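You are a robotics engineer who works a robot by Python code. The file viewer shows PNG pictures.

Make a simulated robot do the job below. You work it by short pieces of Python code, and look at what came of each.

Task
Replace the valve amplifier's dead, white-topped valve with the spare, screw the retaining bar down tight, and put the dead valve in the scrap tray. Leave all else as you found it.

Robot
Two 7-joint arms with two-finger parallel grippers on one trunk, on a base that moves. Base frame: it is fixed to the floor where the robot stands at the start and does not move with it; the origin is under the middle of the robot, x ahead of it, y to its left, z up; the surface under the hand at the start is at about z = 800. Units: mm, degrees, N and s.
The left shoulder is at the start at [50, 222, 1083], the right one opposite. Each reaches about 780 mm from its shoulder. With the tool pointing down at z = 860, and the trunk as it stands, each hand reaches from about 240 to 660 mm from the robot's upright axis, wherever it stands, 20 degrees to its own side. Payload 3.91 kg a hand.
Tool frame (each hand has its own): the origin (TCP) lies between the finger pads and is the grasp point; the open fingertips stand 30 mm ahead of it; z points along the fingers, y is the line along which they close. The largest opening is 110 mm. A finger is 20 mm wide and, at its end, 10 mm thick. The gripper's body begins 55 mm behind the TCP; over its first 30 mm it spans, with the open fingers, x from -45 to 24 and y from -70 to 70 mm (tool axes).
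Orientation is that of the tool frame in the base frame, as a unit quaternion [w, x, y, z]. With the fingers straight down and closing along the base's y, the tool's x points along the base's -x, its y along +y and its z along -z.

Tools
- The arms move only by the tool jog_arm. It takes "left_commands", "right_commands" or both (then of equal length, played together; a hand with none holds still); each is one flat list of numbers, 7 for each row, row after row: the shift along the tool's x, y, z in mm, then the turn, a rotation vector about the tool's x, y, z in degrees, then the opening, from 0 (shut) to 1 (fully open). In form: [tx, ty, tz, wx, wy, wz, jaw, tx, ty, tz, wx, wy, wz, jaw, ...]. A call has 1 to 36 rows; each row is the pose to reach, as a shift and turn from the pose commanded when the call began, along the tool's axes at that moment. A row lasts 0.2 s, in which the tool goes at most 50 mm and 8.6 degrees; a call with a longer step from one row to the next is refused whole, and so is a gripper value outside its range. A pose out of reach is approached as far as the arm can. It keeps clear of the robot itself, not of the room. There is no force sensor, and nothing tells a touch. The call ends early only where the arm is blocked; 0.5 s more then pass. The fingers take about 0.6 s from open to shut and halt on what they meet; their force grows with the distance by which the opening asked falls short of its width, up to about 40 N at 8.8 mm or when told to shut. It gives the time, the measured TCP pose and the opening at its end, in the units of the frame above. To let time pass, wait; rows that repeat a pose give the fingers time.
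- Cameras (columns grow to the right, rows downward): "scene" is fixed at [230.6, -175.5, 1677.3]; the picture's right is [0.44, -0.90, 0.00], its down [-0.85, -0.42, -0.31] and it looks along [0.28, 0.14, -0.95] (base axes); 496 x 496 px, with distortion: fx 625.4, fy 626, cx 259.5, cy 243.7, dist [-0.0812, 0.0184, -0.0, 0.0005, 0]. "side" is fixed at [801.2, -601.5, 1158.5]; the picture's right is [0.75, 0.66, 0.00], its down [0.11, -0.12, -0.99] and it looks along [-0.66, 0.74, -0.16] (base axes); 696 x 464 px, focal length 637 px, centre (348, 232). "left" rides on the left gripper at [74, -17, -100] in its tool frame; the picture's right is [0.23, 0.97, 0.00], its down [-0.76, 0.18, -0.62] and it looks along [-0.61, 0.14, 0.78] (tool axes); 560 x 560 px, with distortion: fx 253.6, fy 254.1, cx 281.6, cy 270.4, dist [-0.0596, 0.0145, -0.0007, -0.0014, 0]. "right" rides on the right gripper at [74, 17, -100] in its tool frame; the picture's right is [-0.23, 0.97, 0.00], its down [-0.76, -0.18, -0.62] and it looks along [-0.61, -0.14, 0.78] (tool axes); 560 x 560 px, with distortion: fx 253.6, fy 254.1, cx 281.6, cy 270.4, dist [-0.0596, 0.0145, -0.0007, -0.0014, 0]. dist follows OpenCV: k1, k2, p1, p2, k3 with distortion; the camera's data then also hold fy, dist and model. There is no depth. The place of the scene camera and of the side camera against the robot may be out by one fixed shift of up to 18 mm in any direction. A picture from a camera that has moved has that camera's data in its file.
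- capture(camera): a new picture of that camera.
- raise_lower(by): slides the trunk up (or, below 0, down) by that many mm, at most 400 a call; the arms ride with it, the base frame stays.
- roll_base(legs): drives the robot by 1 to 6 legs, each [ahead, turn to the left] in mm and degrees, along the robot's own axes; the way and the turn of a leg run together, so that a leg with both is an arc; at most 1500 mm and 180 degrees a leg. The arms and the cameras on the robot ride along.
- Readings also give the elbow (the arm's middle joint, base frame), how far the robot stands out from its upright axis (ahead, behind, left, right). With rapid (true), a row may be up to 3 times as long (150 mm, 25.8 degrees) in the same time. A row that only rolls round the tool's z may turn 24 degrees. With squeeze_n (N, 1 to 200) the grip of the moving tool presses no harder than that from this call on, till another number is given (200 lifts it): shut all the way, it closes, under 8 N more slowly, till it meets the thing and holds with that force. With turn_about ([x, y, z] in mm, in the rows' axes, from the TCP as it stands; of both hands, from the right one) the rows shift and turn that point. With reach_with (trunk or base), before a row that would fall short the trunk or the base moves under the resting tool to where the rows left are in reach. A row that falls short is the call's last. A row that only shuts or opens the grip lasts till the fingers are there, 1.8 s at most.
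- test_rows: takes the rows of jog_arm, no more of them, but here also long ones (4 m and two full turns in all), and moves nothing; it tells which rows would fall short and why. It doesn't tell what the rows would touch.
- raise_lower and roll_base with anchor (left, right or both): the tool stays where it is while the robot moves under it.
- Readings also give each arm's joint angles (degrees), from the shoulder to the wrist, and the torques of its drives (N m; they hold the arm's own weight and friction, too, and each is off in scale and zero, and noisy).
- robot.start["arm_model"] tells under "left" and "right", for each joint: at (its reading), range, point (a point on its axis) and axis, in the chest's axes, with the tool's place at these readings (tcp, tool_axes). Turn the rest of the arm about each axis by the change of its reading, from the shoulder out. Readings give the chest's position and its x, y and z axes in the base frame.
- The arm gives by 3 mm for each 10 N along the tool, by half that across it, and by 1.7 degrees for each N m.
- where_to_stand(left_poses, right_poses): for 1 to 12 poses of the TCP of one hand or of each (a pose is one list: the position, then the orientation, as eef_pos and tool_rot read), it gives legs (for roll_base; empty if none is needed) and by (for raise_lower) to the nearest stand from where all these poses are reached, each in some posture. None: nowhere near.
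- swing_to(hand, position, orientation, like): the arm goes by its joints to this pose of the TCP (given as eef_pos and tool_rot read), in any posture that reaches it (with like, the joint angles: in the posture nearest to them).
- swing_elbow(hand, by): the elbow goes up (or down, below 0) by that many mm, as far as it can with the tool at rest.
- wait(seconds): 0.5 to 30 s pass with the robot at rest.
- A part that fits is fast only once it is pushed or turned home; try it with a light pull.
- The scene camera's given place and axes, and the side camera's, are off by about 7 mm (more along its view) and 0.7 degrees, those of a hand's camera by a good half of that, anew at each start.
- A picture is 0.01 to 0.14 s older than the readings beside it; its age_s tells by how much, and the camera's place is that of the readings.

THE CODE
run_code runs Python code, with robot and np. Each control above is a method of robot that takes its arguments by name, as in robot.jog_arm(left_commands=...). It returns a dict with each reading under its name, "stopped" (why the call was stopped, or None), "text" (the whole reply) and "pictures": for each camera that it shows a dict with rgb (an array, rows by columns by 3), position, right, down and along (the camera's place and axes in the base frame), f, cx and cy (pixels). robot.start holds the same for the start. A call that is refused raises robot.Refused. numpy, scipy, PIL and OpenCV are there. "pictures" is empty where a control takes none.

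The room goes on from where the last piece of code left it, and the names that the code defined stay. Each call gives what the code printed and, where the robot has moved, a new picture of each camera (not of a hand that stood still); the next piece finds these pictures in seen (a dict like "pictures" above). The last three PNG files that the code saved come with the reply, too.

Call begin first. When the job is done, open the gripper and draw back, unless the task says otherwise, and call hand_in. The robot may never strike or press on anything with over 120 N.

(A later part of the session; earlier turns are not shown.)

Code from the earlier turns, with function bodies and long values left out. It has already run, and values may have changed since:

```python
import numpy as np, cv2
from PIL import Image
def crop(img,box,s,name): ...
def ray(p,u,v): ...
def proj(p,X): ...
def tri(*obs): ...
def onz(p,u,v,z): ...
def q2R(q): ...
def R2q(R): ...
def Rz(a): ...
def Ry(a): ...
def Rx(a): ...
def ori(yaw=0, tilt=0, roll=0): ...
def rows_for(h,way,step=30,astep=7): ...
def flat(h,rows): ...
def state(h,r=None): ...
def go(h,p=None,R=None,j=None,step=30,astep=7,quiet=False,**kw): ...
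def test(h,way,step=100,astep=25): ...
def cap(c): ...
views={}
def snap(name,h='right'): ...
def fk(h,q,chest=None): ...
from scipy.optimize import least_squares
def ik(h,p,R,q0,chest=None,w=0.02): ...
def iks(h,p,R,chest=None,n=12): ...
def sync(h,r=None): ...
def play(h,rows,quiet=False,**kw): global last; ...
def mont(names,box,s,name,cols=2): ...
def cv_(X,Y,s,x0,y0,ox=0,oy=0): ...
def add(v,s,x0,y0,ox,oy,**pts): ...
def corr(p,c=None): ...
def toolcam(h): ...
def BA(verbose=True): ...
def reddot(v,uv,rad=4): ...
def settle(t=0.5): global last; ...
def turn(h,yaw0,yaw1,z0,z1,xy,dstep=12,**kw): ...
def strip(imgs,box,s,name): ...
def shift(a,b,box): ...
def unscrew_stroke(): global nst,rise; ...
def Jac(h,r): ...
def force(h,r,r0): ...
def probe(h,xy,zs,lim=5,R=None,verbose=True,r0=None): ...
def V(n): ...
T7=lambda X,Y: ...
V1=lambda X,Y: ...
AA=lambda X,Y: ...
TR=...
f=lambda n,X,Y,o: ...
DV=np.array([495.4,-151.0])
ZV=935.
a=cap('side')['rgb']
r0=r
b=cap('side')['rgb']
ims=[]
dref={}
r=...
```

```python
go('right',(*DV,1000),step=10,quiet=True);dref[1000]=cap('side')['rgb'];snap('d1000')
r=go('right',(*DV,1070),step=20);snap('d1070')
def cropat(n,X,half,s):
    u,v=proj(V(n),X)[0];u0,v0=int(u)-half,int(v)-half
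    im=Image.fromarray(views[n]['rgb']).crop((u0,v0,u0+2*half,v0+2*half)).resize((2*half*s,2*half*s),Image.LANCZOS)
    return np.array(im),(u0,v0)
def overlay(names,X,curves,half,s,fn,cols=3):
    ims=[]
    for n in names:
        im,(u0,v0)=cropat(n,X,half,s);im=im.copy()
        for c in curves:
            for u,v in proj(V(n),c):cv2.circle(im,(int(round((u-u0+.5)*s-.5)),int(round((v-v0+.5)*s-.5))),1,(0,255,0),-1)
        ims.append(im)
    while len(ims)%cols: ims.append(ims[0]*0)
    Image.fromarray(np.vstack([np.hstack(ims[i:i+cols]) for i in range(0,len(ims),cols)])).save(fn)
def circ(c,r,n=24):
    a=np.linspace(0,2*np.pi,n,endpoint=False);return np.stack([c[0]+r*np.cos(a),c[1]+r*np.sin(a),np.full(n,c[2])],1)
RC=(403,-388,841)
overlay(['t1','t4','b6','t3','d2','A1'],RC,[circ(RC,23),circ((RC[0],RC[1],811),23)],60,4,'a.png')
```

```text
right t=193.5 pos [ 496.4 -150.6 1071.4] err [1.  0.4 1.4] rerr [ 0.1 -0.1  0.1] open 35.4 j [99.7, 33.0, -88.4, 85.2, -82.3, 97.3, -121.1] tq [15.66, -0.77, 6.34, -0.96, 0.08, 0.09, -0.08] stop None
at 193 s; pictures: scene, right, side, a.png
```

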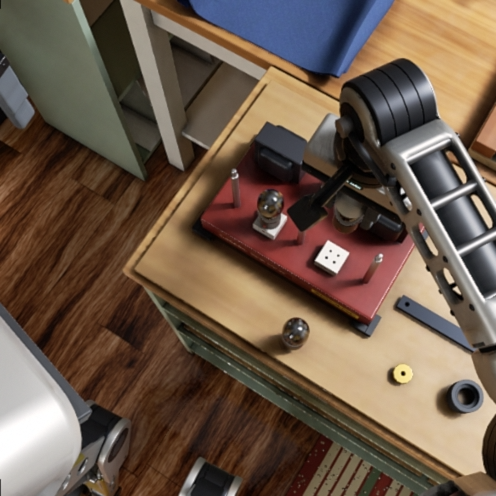

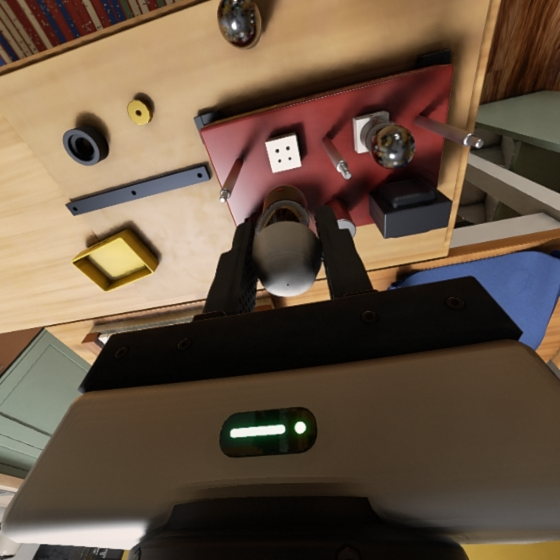

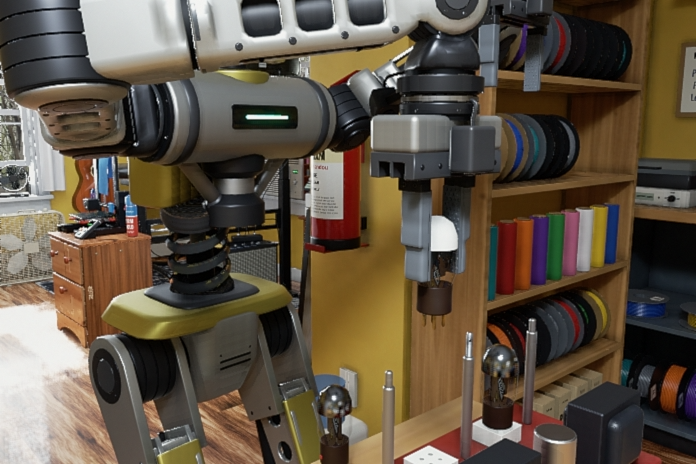

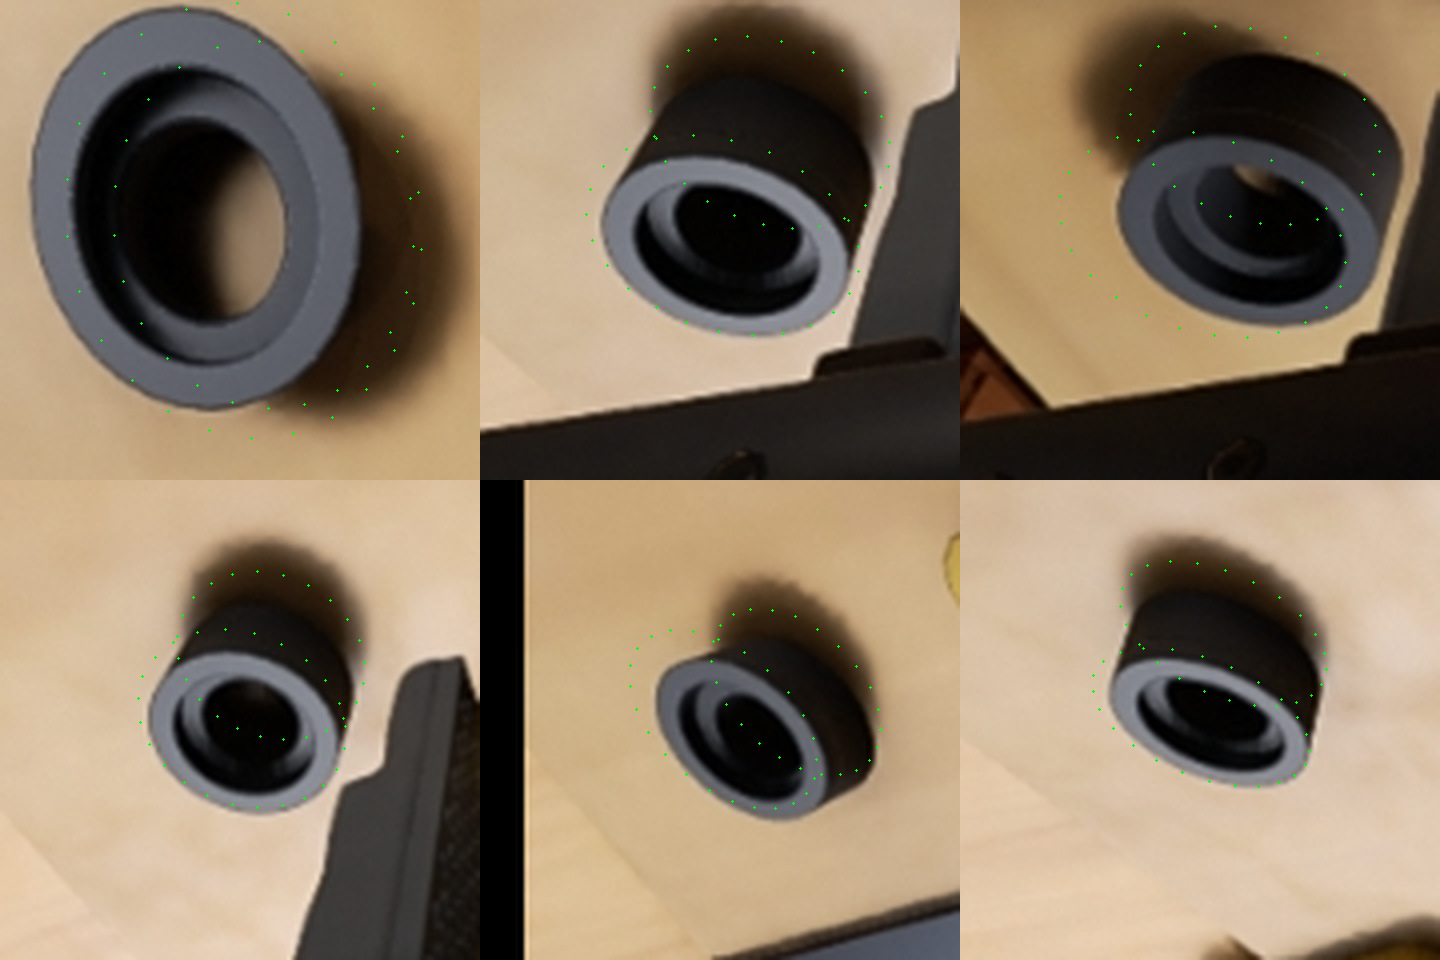

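```python
names=['t1','t4','b6','t3','d2','A1'];org={n:cropat(n,RC,60,4)[1] for n in names}
def px(n,X,Y):
    i=names.index(n);return cv_(X,Y,4,*org[n],480*(i%3),480*(i//3))
outer={'t1':[(31,185),(185,6),(360,235),(210,409)],'t4':[(601,225),(700,156),(849,272),(758,335)],'b6':[(1117,205),(1215,135),(1377,255),(1278,326)],'t3':[(149,716),(232,651),(338,750),(260,813)],'d2':[(656,700),(710,658),(828,775),(778,820)],'A1':[(1109,700),(1180,659),(1308,748),(1247,786)]}
inner={'t1':[(72,195),(190,66),(320,225),(205,365)],'t4':[(633,228),(710,181),(820,268),(750,315)],'t3':[(174,720),(235,676),(315,745),(255,794)]}
def fitc(E,x0):
    def f(x):
        return [np.hypot(*(( lambda o,r:(o+r*(x[2]-o[2])/r[2]))(*ray(V(n),*px(n,*p)))[:2]-x[:2]))-x[3] for n in E for p in E[n]]
    s=least_squares(f,x0);return s.x.round(1),np.round(s.fun,1)
print(fitc(outer,[405,-388,840,22]));print(fitc(inner,[405,-388,840,16]))
print(fitc({'t1':[(115,205),(205,117),(288,230),(215,322)],'t3':[(202,712),(300,735),(255,765)],'t4':[(675,215),(800,245),(750,275)]},[405,-388,830,11]))
```

```text
(array([ 407.8, -392.5,  836.4,   21.8]), array([ 0.2, -0.2, -0.4, -0.2,  0.9, -0.1, -0.8, -0.1,  0.4, -0.4, -0.7,
        0.6, -0. ,  0.2, -0.3, -0. , -1.1, -0. ,  1.2,  0.2, -0.3,  0.3,
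        0.4,  0.1]))
(array([ 407.8, -392.8,  836.3,   16.2]), array([ 0.3, -0.4, -0.1,  0.1,  0.8,  0.2, -0.2, -0.1, -0.3, -0.3,  0.2,
       -0.2]))
(array([ 408. , -393. ,  830.1,   11.6]), array([ 0.3, -0.1,  0.2,  0.1, -0.3,  0.3,  0. ,  0.2, -0.6, -0.1]))
at 193 s; pictures: none, as the robot has not moved
```

```python
RING=np.array([407.9,-392.7])
go('right',(*RING,1070),step=25,quiet=True)
go('right',(*RING,950),step=25,quiet=True)
r=go('right',(*RING,922),step=10);snap('r0')
overlay(['r0'],(*RING,850),[circ((*RING,836.4),21.8),circ((*RING,922-63),15)],60,7,'a.png',1)
```

```text
right t=199.0 pos [ 408.6 -393.3  923.6] err [ 0.7 -0.6  1.6] rerr [0.  0.2 0.1] open 35.4 j [84.2, 74.6, -94.9, 101.2, -93.4, 80.1, -146.9] tq [8.38, 0.25, 5.39, 0.03, 0.0, 0.03, -0.07] stop None
at 199 s; pictures: scene, right, side, a.png
```

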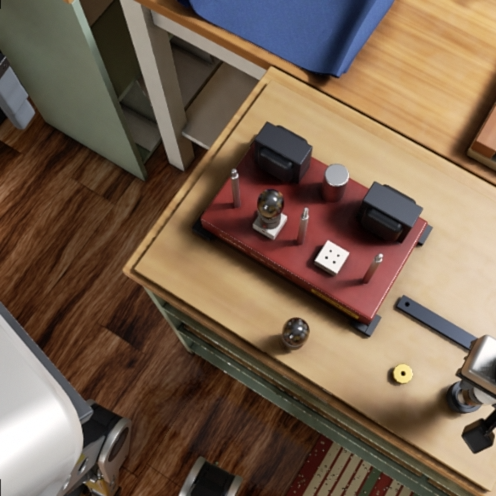

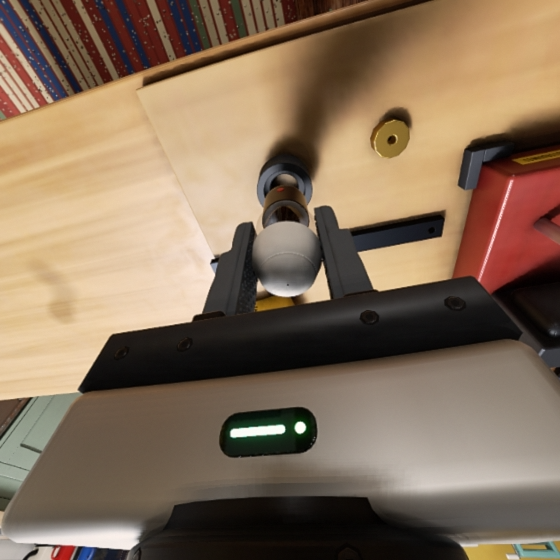

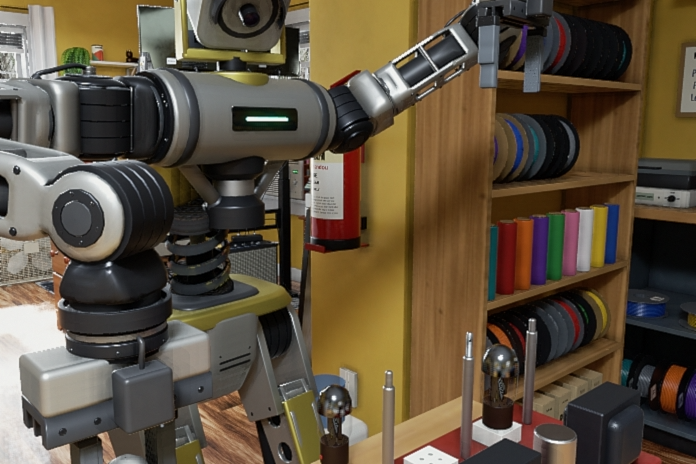

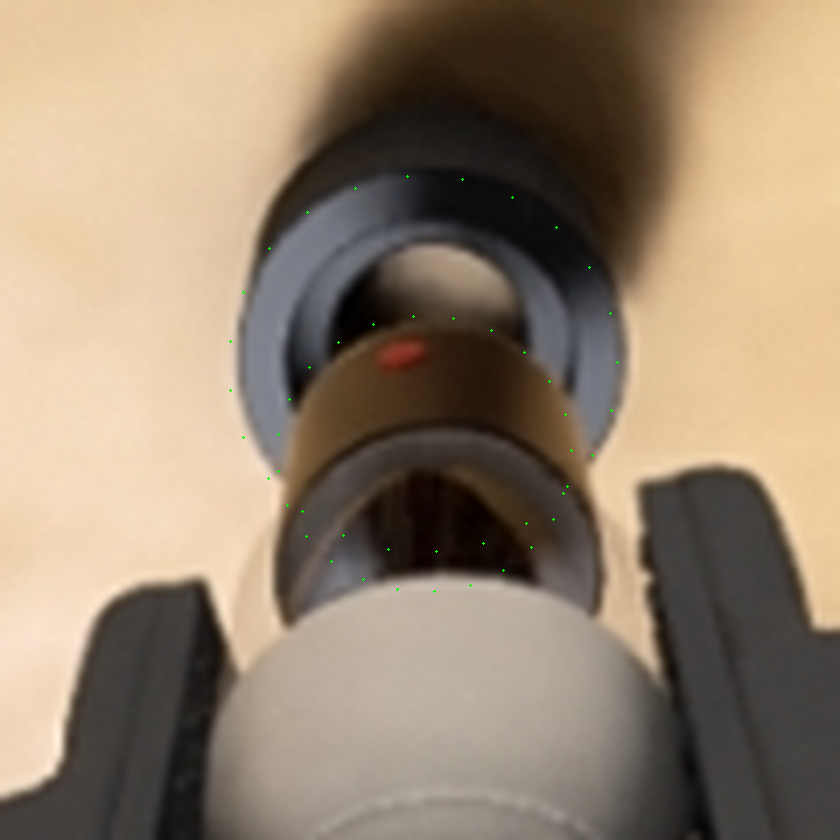

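```python
RING=np.array([407.2,-392.6])
zt,F=probe('right',RING,[912,906,902,900,898.5,897,895.5,894,893,892,891,890,889],lim=4)
snap('r1');mont(['r1'],(230,150,350,310),6,'b.png',1)
```

```text
912 [ 407.5 -392.   910.1] [-0. -0. -0.] 35.4
906 [ 407.4 -392.8  906.1] [ 0.2 -0.2 -0.2] 35.4
902 [ 406.9 -393.1  901.4] [ 0.1 -0.2 -0.2] 35.4
900 [ 407.6 -393.4  901.2] [ 0.  -0.1  0.2] 35.4
898.5 [ 407.  -392.9  898.4] [ 0.3 -0.7 -0.3] 35.4
897 [ 407.1 -392.7  896.3] [ 0.3 -0.2 -0.5] 35.4
895.5 [ 406.2 -393.   895.8] [ 0.1 -0.1 -0.1] 35.4
894 [ 406.6 -391.9  893.8] [ 0.9 -0.6 -0. ] 35.4
893 [ 406.8 -392.6  892.6] [ 1.  -0.6 -0.5] 35.4
892 [ 407.2 -392.6  891. ] [ 0.8 -0.4 -0.6] 35.4
891 [ 407.7 -392.9  890.6] [ 0.6 -0.3 -0.7] 35.4
890 [ 407.2 -392.6  889.4] [-0.1 -0.1  1.2] 35.4
889 [ 407.2 -392.6  889.4] [-0.4 -0.5  2.9] 35.4
at 207 s; pictures: scene, right, side, b.png
```

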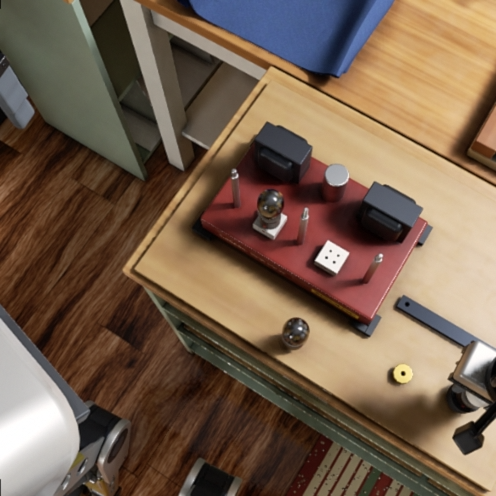

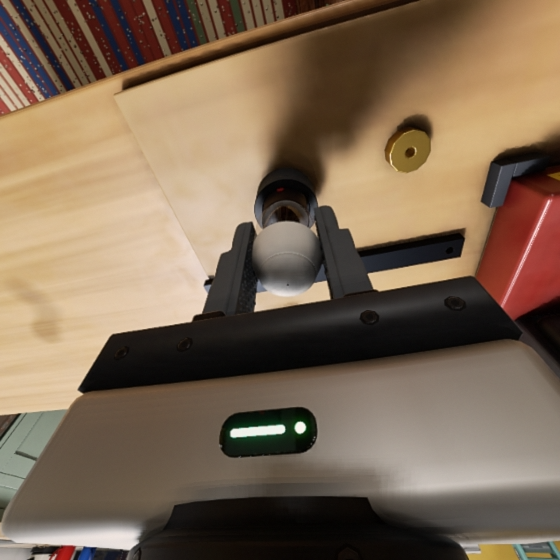

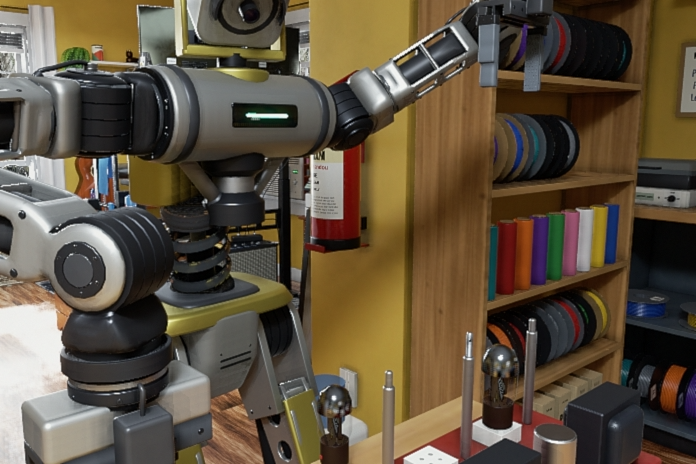

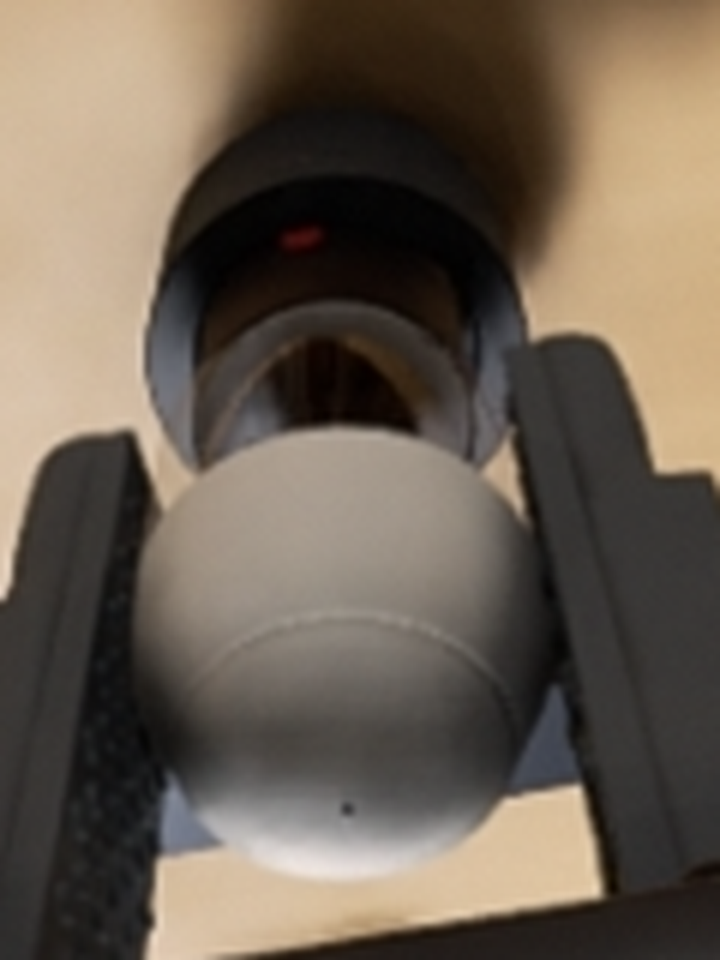

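```python
go('right',(*RING,889.7),quiet=True)
go('right',j=0.55,quiet=True)
go('right',(*RING,990),step=15,quiet=True)
go('right',(530,-440,960),ori(-60,15),j=1.0);snap('y0')
overlay(['y0'],(574,-486,830),[np.array([TR[k][0] for k in TR])],100,5,'a.png',1)
CG=np.array([*RING,878.])
for al in(0,-20,-40):
  for Rg in (ori(al+180,-60),ori(al,60)):
    print(al,[ (o[0],o[2]) for o in iks('right',CG-18*Rg[:,2],Rg,None,8)])
Rf=ori(-87,30);print('tray',[(o[0],o[2]) for o in iks('right',np.array([574,-469,831])-18*Rf[:,2],Rf,None,8)])
```

```text
right t=211.8 pos [ 530.6 -440.2  960.4] err [ 0.6 -0.2  0.4] rerr [-0.2 -0.1  0.1] open 110.1 j [85.8, 57.7, -90.4, 74.6, -106.0, 82.2, -101.5] tq [13.19, 0.28, 5.85, 0.4, -0.25, 0.04, 0.0] stop None
0 [(array([162.,  85., 147., 123., -36., -37., -56.]), array([  71., -519., 1189.])), (array([  4.,  93., -54., 123., 146.,  36., 121.]), array([  62., -520., 1181.])), (array([162.,  85., 147., 123., 144.,  37., 124.]), array([  71., -519., 1189.])), (array([-11.,  -0.,  39., 123.,  41., -64., 144.]), array([   8., -233.,  883.])), (array([  96.,    0.,  142.,  123.,  158.,   93., -149.]), array([ 348., -237., 1193.])), (array([  8.,  93., -57., 123., -34., -36., -59.]), array([  61., -520., 1180.]))]
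0 [(array([-24.,  18.,  28., 123.,  42., -48., -16.]), array([ -46., -325.,  915.])), (array([ -37.,   47.,   17.,  123., -156.,   30., -153.]), array([ -56., -443., 1009.])), (array([ 16.,  93., -65., 123., -34., -36., 120.]), array([  59., -520., 1179.]))]
-20 [(array([ 36.,  84., -82., 128., 164.,  62., 111.]), array([  82., -516., 1139.])), (array([  9.,  83., -54., 128., -16., -61., -72.]), array([  70., -515., 1128.]))]
-20 [(array([ 36.,  84., -82., 128., 164.,  62., -68.]), array([  82., -516., 1140.])), (array([ -2.,  81., -42., 128., -15., -61., 105.]), array([  63., -514., 1120.])), (array([-24.,  23.,  14., 128.,   0., -51.,  30.]), array([ -44., -341.,  922.]))]
-40 [(array([ -8.,  52., -21., 126., -17., -82., -96.]), array([  41., -453.,  990.]))]
-40 [(array([-15.,  20.,   1., 126., -25., -70.,  52.]), array([  -5., -325.,  904.])), (array([ -15.,   26.,   -2.,  126.,  156.,   72., -123.]), array([  -1., -351.,  915.]))]
tray [(array([ 67.,  34., -74.,  40.,  45., -80.,  99.]), array([ 289., -372., 1081.])), (array([  64.,   -3.,   67.,   40.,   97.,   67., -120.]), array([ 322., -222., 1055.])), (array([  76.,   34., -101.,   40., -115.,   73.,  -77.]), array([ 298., -373., 1112.]))]
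at 212 s; pictures: scene, right, side, a.png
```

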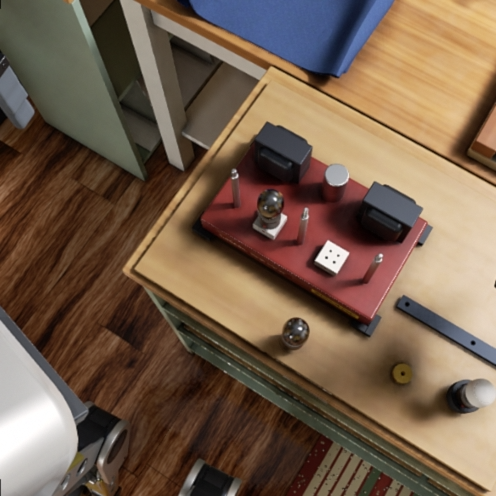

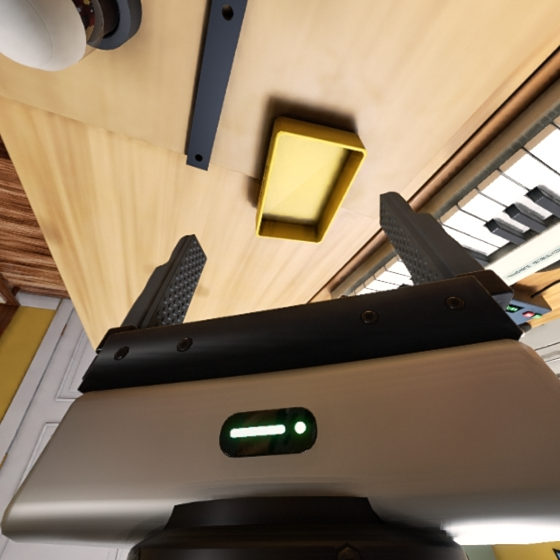

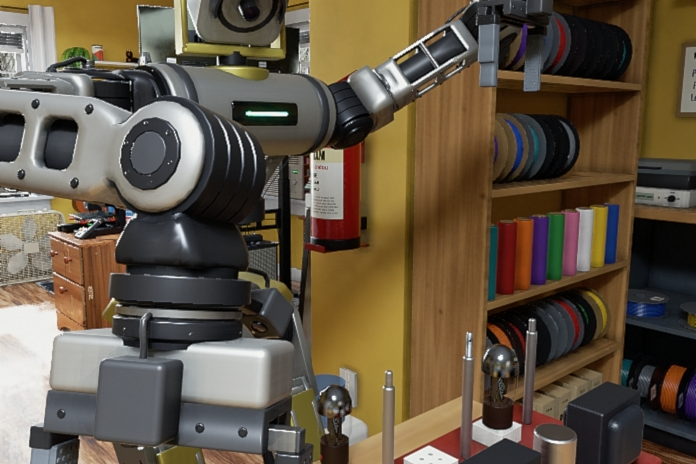

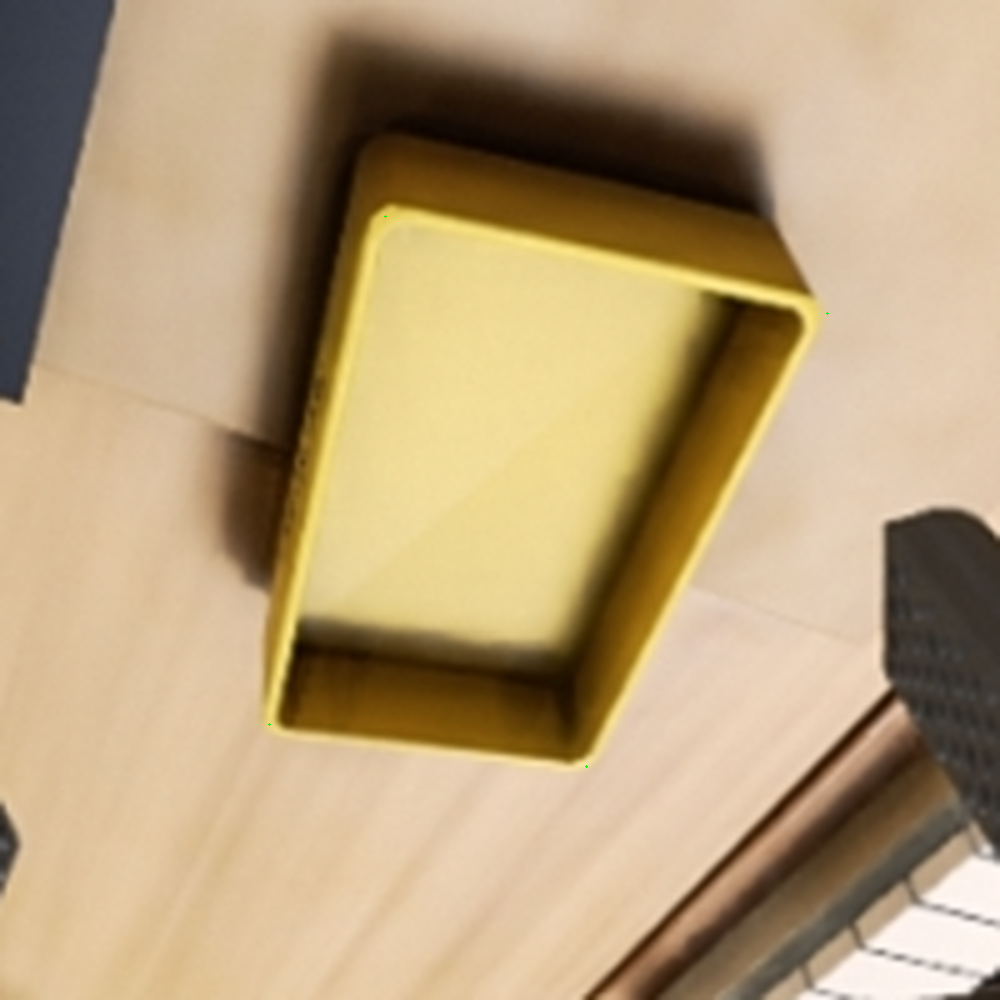

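```python
o=cropat('y0',(574,-486,830),100,5)[1];Y0=lambda X,Y:(V('y0'),*cv_(X,Y,5,*o))
print('FL',tri(Y0(382,208),T7(288,253),V1(408,393),AA(1345,207)),'BL',tri(Y0(822,305),T7(538,445),AA(1555,328)))
print('FR',tri(Y0(268,728),V1(95,505),AA(1008,318)),'BR',tri(Y0(590,768),T7(210,698),V1(290,677),AA(1240,412)))
for nm,X,Y in[('left in',420,227),('left in',770,303),('front in',378,270),('front in',283,700),('back in',795,350),('back in',600,735),('right in',310,729),('right in',560,759)]:print(nm,onz(*Y0(X,Y),840.5))
print('edge',onz(*Y0(45,365),811),onz(*Y0(280,445),811),onz(*Y0(700,587),811),onz(*Y0(860,640),811))
print('floor',onz(*Y0(575,680),813),onz(*Y0(300,650),813))
for al in(10,30,50):
    Rg=ori(al+180,-60);pg=CG-18*Rg[:,2]
    print(al,ik('right',pg,Rg,[60,70,-90,100,-120,40,60]))
```

```text
FL (array([ 531.3, -431.7,  841.6]), [0.6, 0.9, 0.7, 0.9]) BL (array([ 608.8, -426.3,  840.9]), [0.7, 1.2, 1.0])
FR (array([ 539. , -544.5,  844.6]), [0.5, 0.8, 0.4]) BR (array([ 616.8, -543.4,  841.2]), [0.6, 1.1, 0.7, 0.8])
left in [ 537.9 -432.8  840.5]
left in [ 599.3 -428.3  840.5]
front in [ 533.5 -441.3  840.5]
front in [ 541.1 -539.8  840.5]
back in [ 608.2 -434.7  840.5]
back in [ 615.5 -533.1  840.5]
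right in [ 549.2 -547.2  840.5]
right in [ 609.5 -543.   840.5]
edge [ 482.1 -490.5  811. ] [ 530.4 -496.4  811. ] [ 635.4 -507.8  811. ] [ 683.9 -512.4  811. ]
floor [ 617.3 -541.7  813. ] [ 547.8 -548.9  813. ]
10 (array([ 114.,  108., -147.,  119., -164.,   10.,   54.]), np.float64(19.3), array([ -19., -508., 1130.]))
30 (array([ -22.,  101.,  -31.,  106., -121.,  -25.,   17.]), np.float64(0.0), array([  83., -516., 1214.]))
50 (array([ -53.,  115.,  -12.,   91., -134.,  -50.,   29.]), np.float64(0.0), array([ 160., -494., 1236.]))
at 212 s; pictures: none, as the robot has not moved
```

```python
go('right',(480,-440,1010),ori(-60,0),j=0.55,quiet=True)
turn('right',-60,-266,1010,1010,(480,-440),dstep=20)
TY=94.2
Rg=ori(TY,60);pg=CG-18*Rg[:,2];pre=pg-55*Rg[:,2]
Rf=ori(TY,-30)
test('right',[(pre+[0,0,60],Rg,.55),(pre,Rg,.55),(pg,Rg,.55),(pg+[0,0,80],Rg,.55),((574,-455,930),Rf,.55),((574,-455,846),Rf,.55)],60,15)
go('right',pre+[0,0,70],Rg,quiet=True)
go('right',pre,step=20);snap('g0')
overlay(['g0'],CG,[circ(CG,18),circ((*RING,836.4),21.8),circ((*RING,909.3),1)],90,5,'a.png',1)
```

```text
right t=215.9 pos [ 480.3 -439.6 1009.6] err [ 0.3  0.4 -0.4] rerr [ 0.2 -0.2 -0. ] open 62.1 j [89.0, 64.8, -85.2, 77.3, -91.2, 93.6, 98.5] tq [11.48, 0.4, 6.17, 0.35, 0.02, -0.09, -0.02] stop None
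every row is in reach
right t=219.4 pos [ 410.4 -456.   915.3] err [-1.4 -0.3  0.8] rerr [-0.  -0.1 -0.1] open 60.3 j [59.7, 60.8, -76.6, 34.7, -37.7, 105.7, 55.6] tq [10.64, 6.03, 3.55, 0.27, 0.64, 0.4, 0.0] stop None
at 219 s; pictures: scene, right, side, a.png
```

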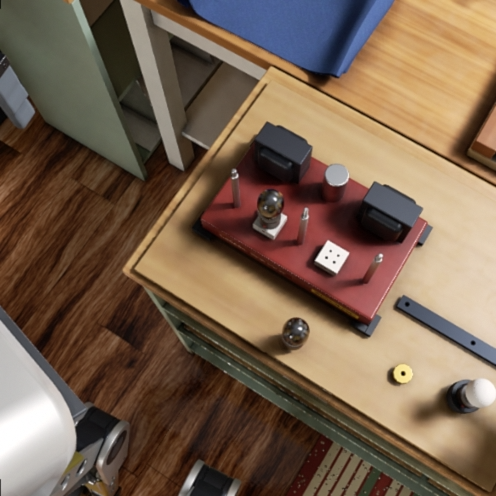

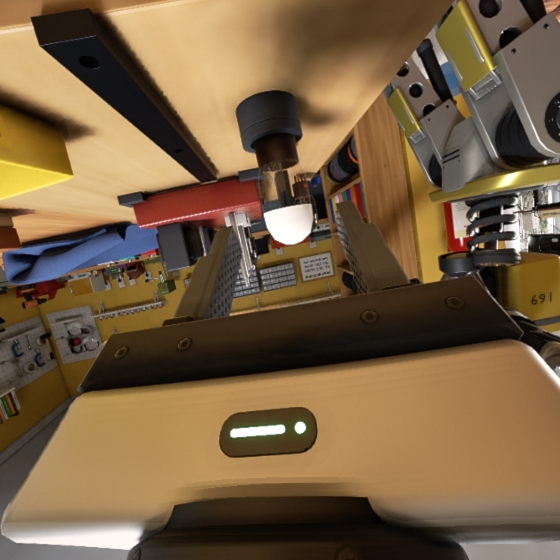

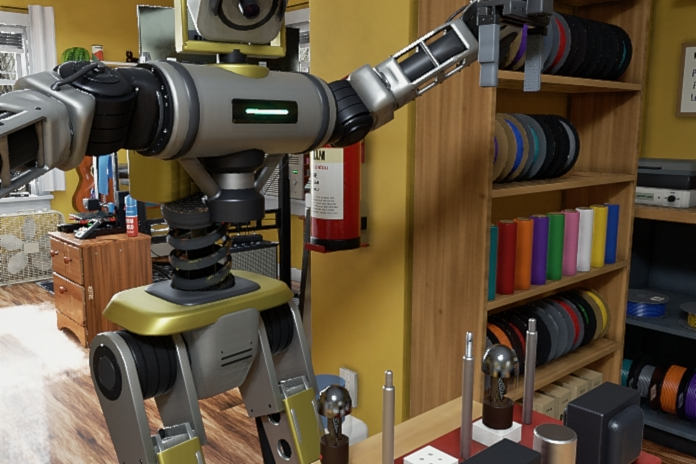

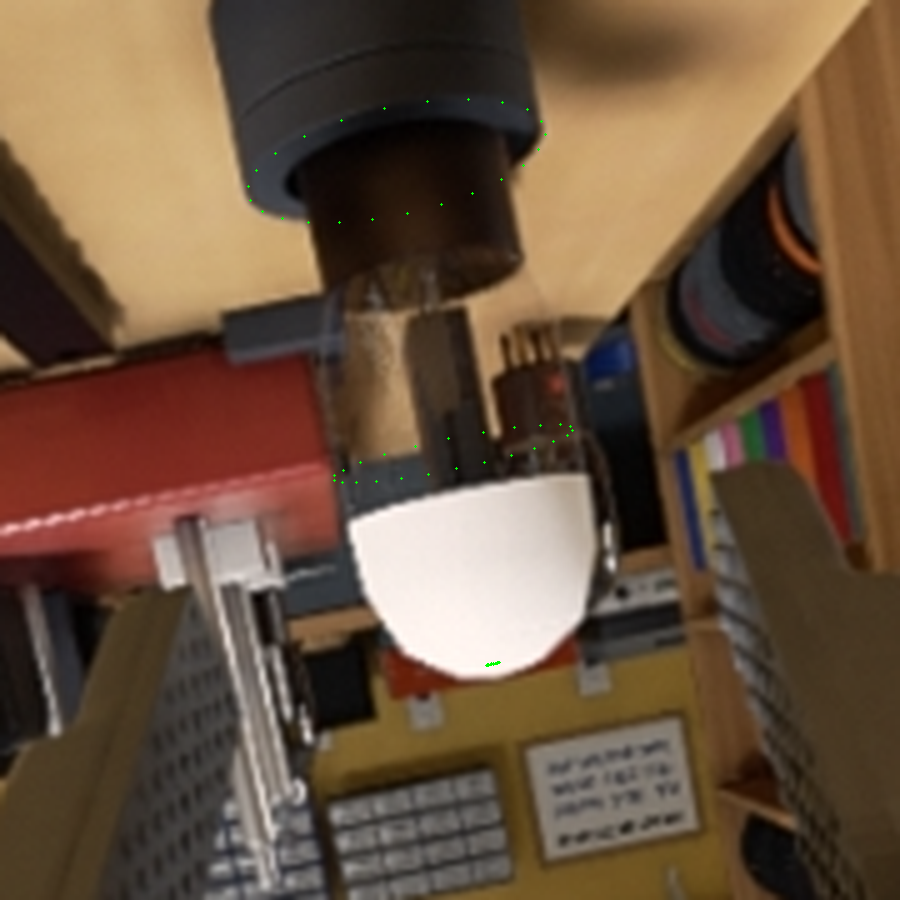

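```python
CG=np.array([*RING,879.]);pg=CG-18*Rg[:,2]
r0=go('right',pg,step=10);snap('g1')
r=go('right',j=0.0,squeeze_n=15);print(force('right',r,r0).round(1));snap('g2')
for dz in(3,8,15,30):
    r=go('right',pg+[0,0,dz],step=5,quiet=True);print(dz,force('right',r,r0).round(1),r['right_opening'])
snap('g3');mont(['g1','g2','g3'],(200,110,380,320),3,'a.png',3)
```

```text
right t=221.1 pos [ 408.7 -408.5  888.5] err [ 0.4 -0.4  0.5] rerr [-0.1 -0.2 -0.2] open 60.3 j [54.2, 64.3, -76.0, 50.6, -35.0, 93.7, 59.4] tq [9.68, 6.65, 4.56, 0.26, 0.84, 0.4, 0.01] stop None
right t=223.6 pos [ 408.4 -408.8  888.5] err [ 0.1 -0.7  0.5] rerr [-0.2 -0.1 -0.2] open 34.8 j [54.1, 64.4, -76.0, 50.7, -35.0, 93.6, 59.5] tq [10.09, 5.85, 4.65, -0.16, 0.8, 0.48, -0.04] stop None
[ 0.2 -0.2  0. ]
3 [-0.1  0.3 -0.8] 34.8
8 [-0.3 -0.4 -0.1] 34.8
15 [-0.1 -0.1 -0.2] 34.8
30 [-0.1 -0.3 -0.6] 34.8
at 227 s; pictures: scene, right, side, a.png
```

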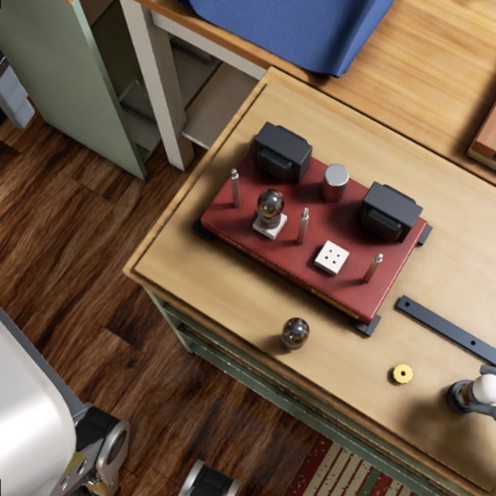

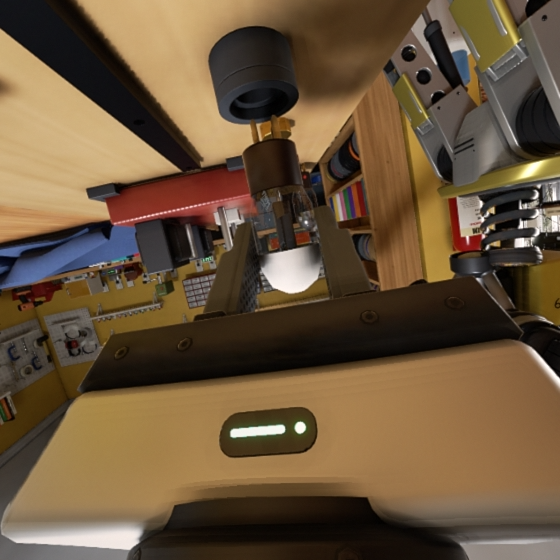

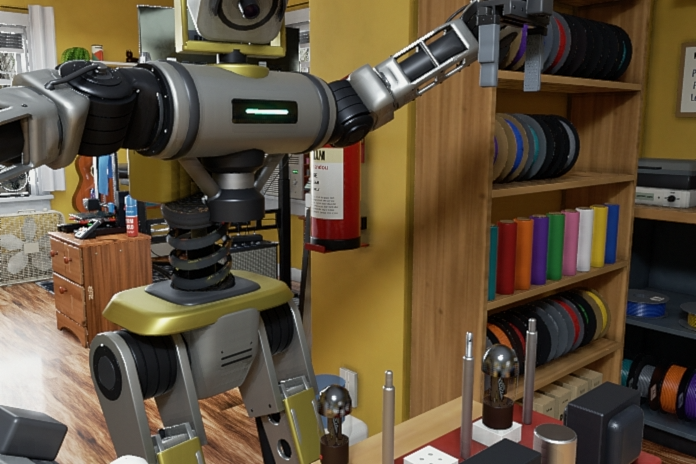

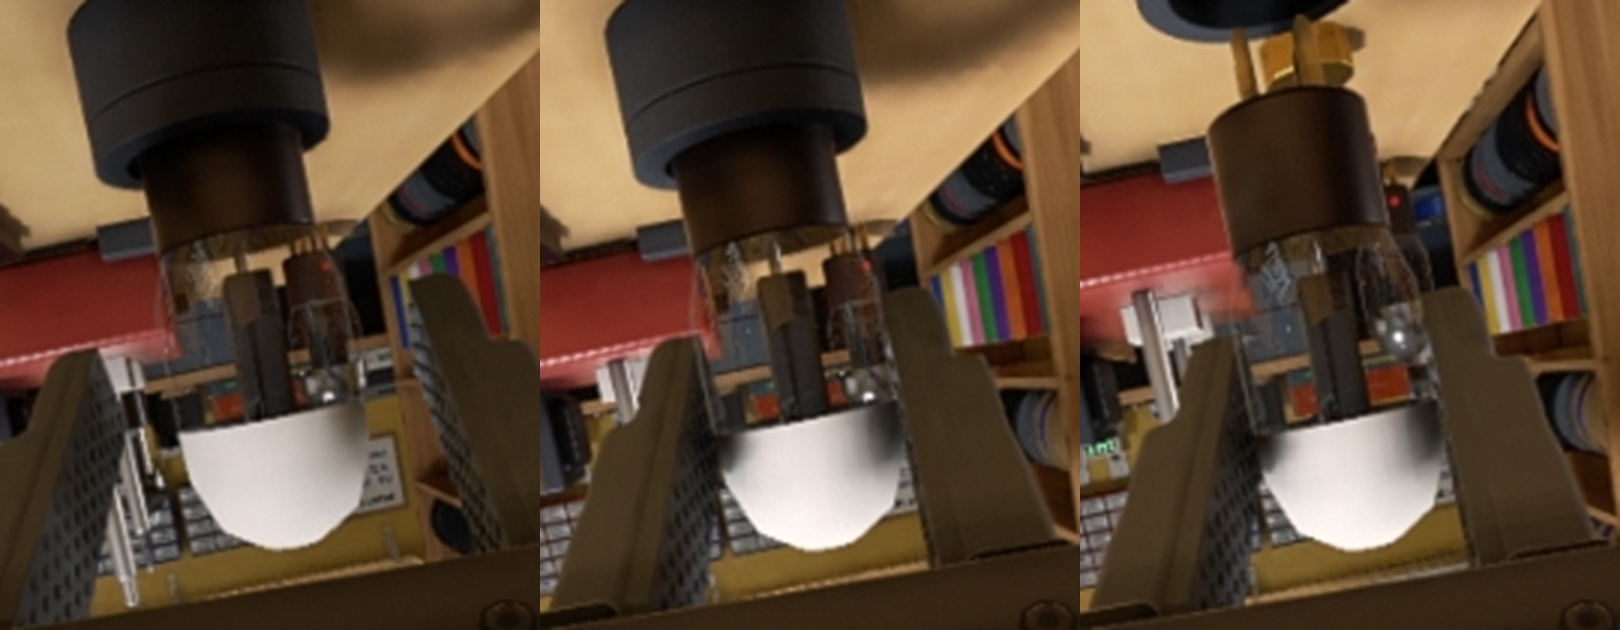

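```python
u=np.array([np.cos(np.radians(TY)),np.sin(np.radians(TY)),0])
CT=np.array([574.5,-487.8,831.])+19.2*u;pf=CT-18*Rf[:,2]
go('right',pg+[0,0,85],step=20,quiet=True)
go('right',pf+[0,0,110],Rf,step=20,astep=6)
r0=go('right',pf+[0,0,38],step=15);snap('y1')
tin=np.array([[533.0,-433.2,840.5],[607.7,-427.7,840.5],[616.2,-542.5,840.5],[541.6,-547.7,840.5]])
def poly(P,n=10):return np.vstack([np.linspace(P[i],P[(i+1)%len(P)],n,endpoint=False) for i in range(len(P))])
Cn=CT+[0,0,38]
overlay(['y1'],CT,[poly(tin),np.array([Cn+32*u,Cn-64.4*u,Cn-50.4*u])],130,4,'a.png',1)
```

```text
right t=231.8 pos [ 572.4 -458.7  956.2] err [-0.   1.  -0.4] rerr [-0.1 -0.1  0.3] open 34.4 j [88.2, 42.3, -99.5, 55.3, -114.8, 85.7, 102.1] tq [16.31, 0.09, 4.69, -0.6, -0.46, 0.21, -0.1] stop None
right t=233.1 pos [ 572.1 -459.6  882.5] err [-0.3  0.1 -2.1] rerr [-0.  -0.2  0.1] open 34.4 j [80.1, 38.9, -100.0, 49.0, -115.8, 77.8, 103.8] tq [15.56, 0.57, 4.11, -1.02, -0.55, 0.06, -0.02] stop None
at 233 s; pictures: scene, right, side, a.png
```

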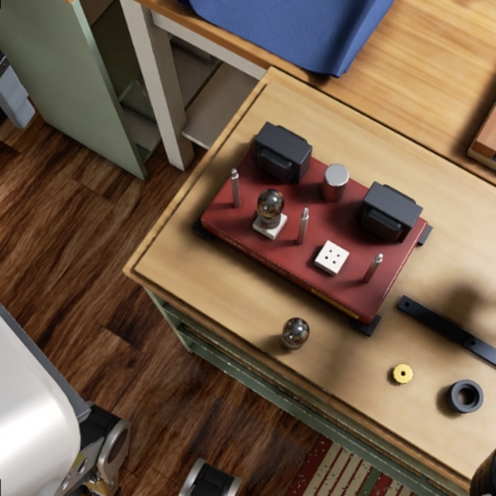

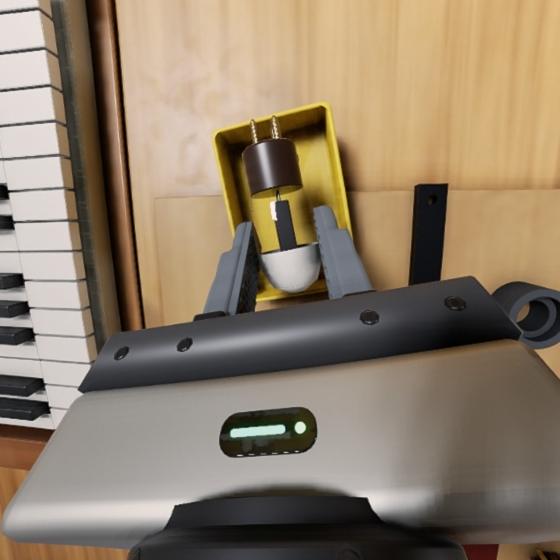

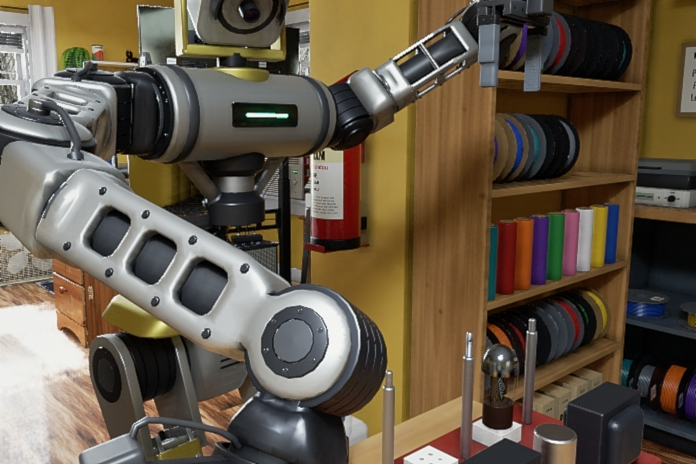

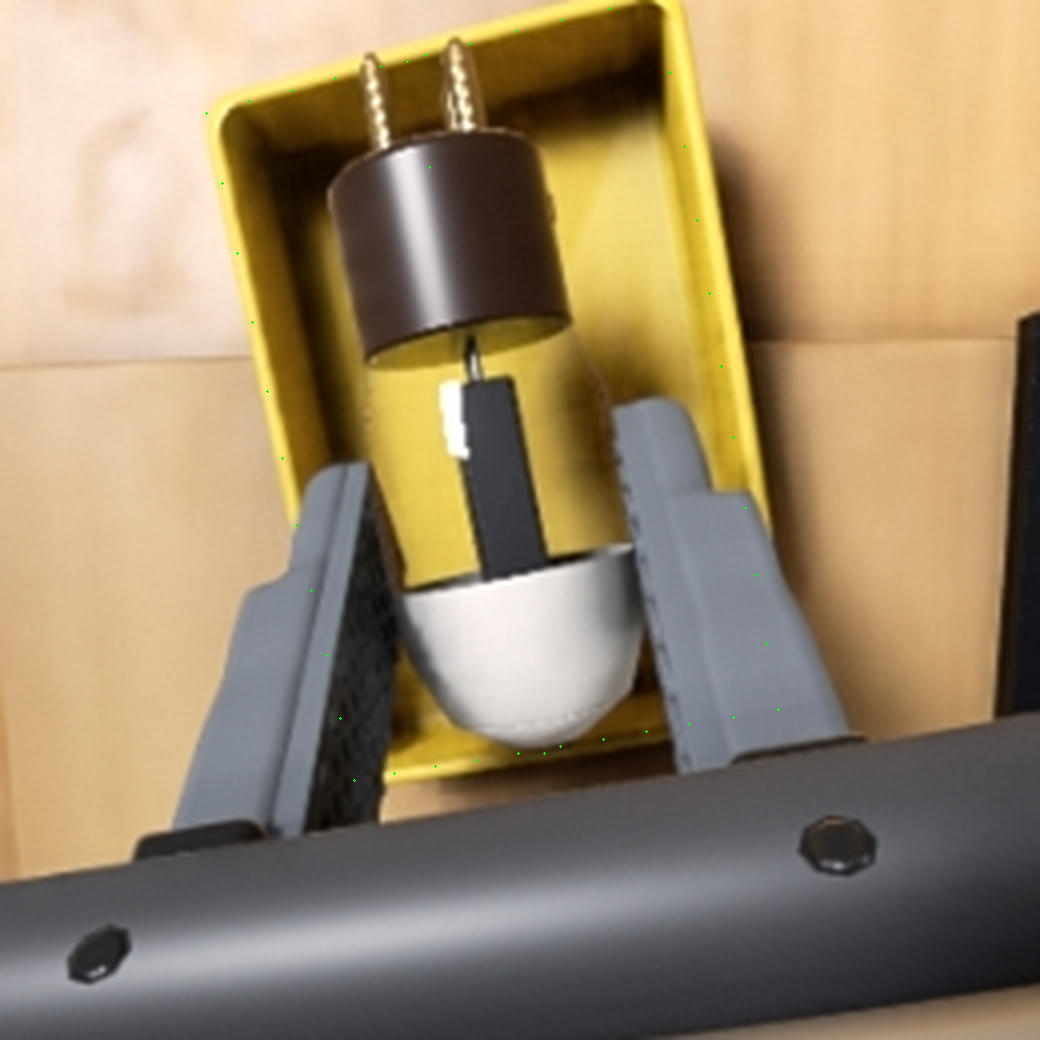

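```python
pf=pf+[-1.0,-0.8,0]
zt,F=probe('right',pf[:2],[874,866,860,855,852,850,848.5,847.5,846.5,845.5,844.5,843.5],lim=2.5)
snap('y2');mont(['y2'],(170,70,400,330),4,'a.png',1)
```

```text
874 [ 572.2 -459.7  873.7] [-0. -0. -0.] 34.4
866 [ 572.7 -460.5  865.2] [ 0.1 -0.  -0.1] 34.4
860 [ 571.5 -460.4  861.1] [-0.3  0.8  0.6] 34.4
855 [ 572.8 -461.1  855.5] [-0.1  0.1  0. ] 34.4
852 [ 572.7 -460.8  852.5] [-0.   0.3  0. ] 34.4
850 [ 572.6 -461.2  850.3] [ 0.2  0.4 -0.1] 34.4
848.5 [ 572.6 -461.1  850.2] [-1.1  0.9  3. ] 34.4
at 238 s; pictures: scene, right, side, a.png
```

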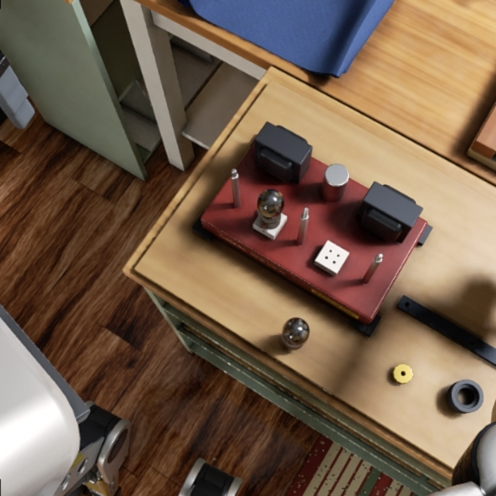

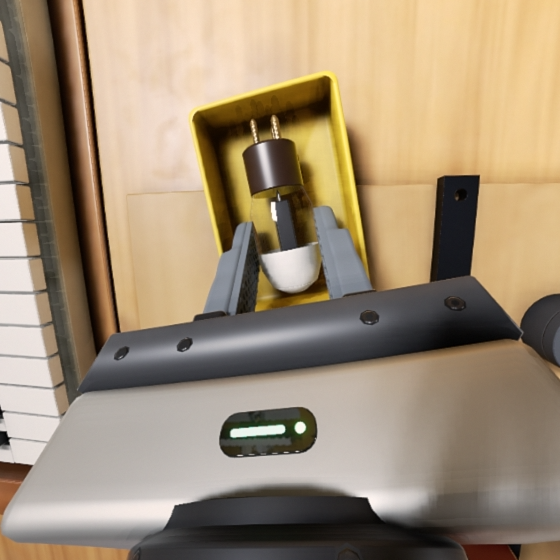

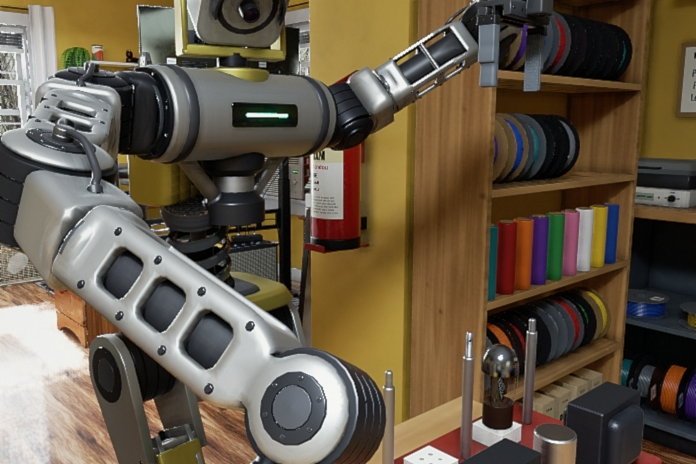

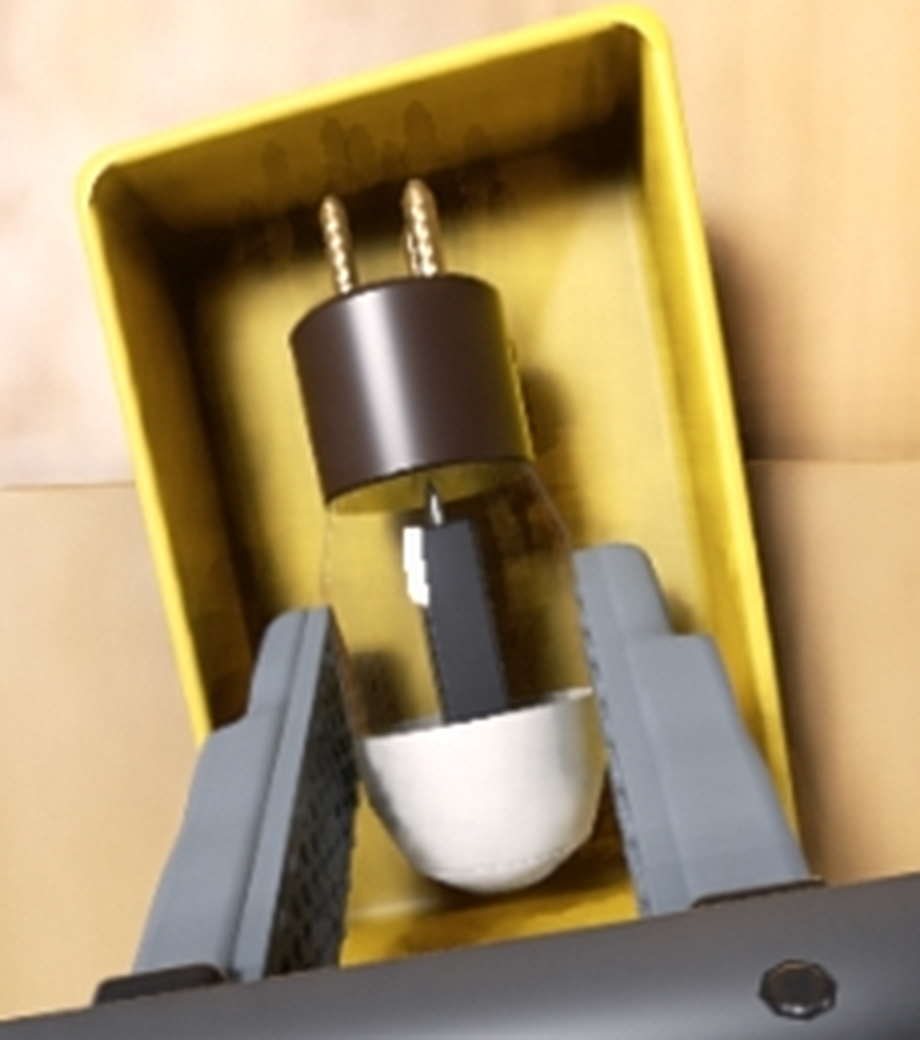

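```python
r0=go('right',(*pf[:2],849.6),quiet=True)
r=go('right',j=0.365);settle(0.7);snap('y3')
r=go('right',(*pf[:2],865),step=4,quiet=True);snap('y4')
r=go('right',(*pf[:2],900),step=8,quiet=True)
r=go('right',(*pf[:2],950),j=0.7,step=20);settle(1.0);snap('y5')
mont(['y3','y4','y5'],(170,70,400,330),2.3,'a.png',3)
```

```text
right t=239.5 pos [ 572. -461.  849.] err [ 0.6 -0.5 -0.6] rerr [ 0.2 -0.2  0.2] open 40.2 j [76.1, 36.3, -99.9, 43.8, -115.9, 73.7, 103.3] tq [15.93, 1.36, 3.55, -0.87, -0.48, 0.14, -0.04] stop None
right t=244.0 pos [ 570.3 -461.7  950.2] err [-1.1 -1.2  0.2] rerr [ 0.2 -0.2  0.2] open 77.2 j [87.0, 42.9, -98.2, 55.9, -115.7, 85.6, 102.2] tq [15.57, -0.13, 4.71, -0.79, -0.46, 0.12, -0.08] stop None
at 245 s; pictures: scene, right, side, a.png
```

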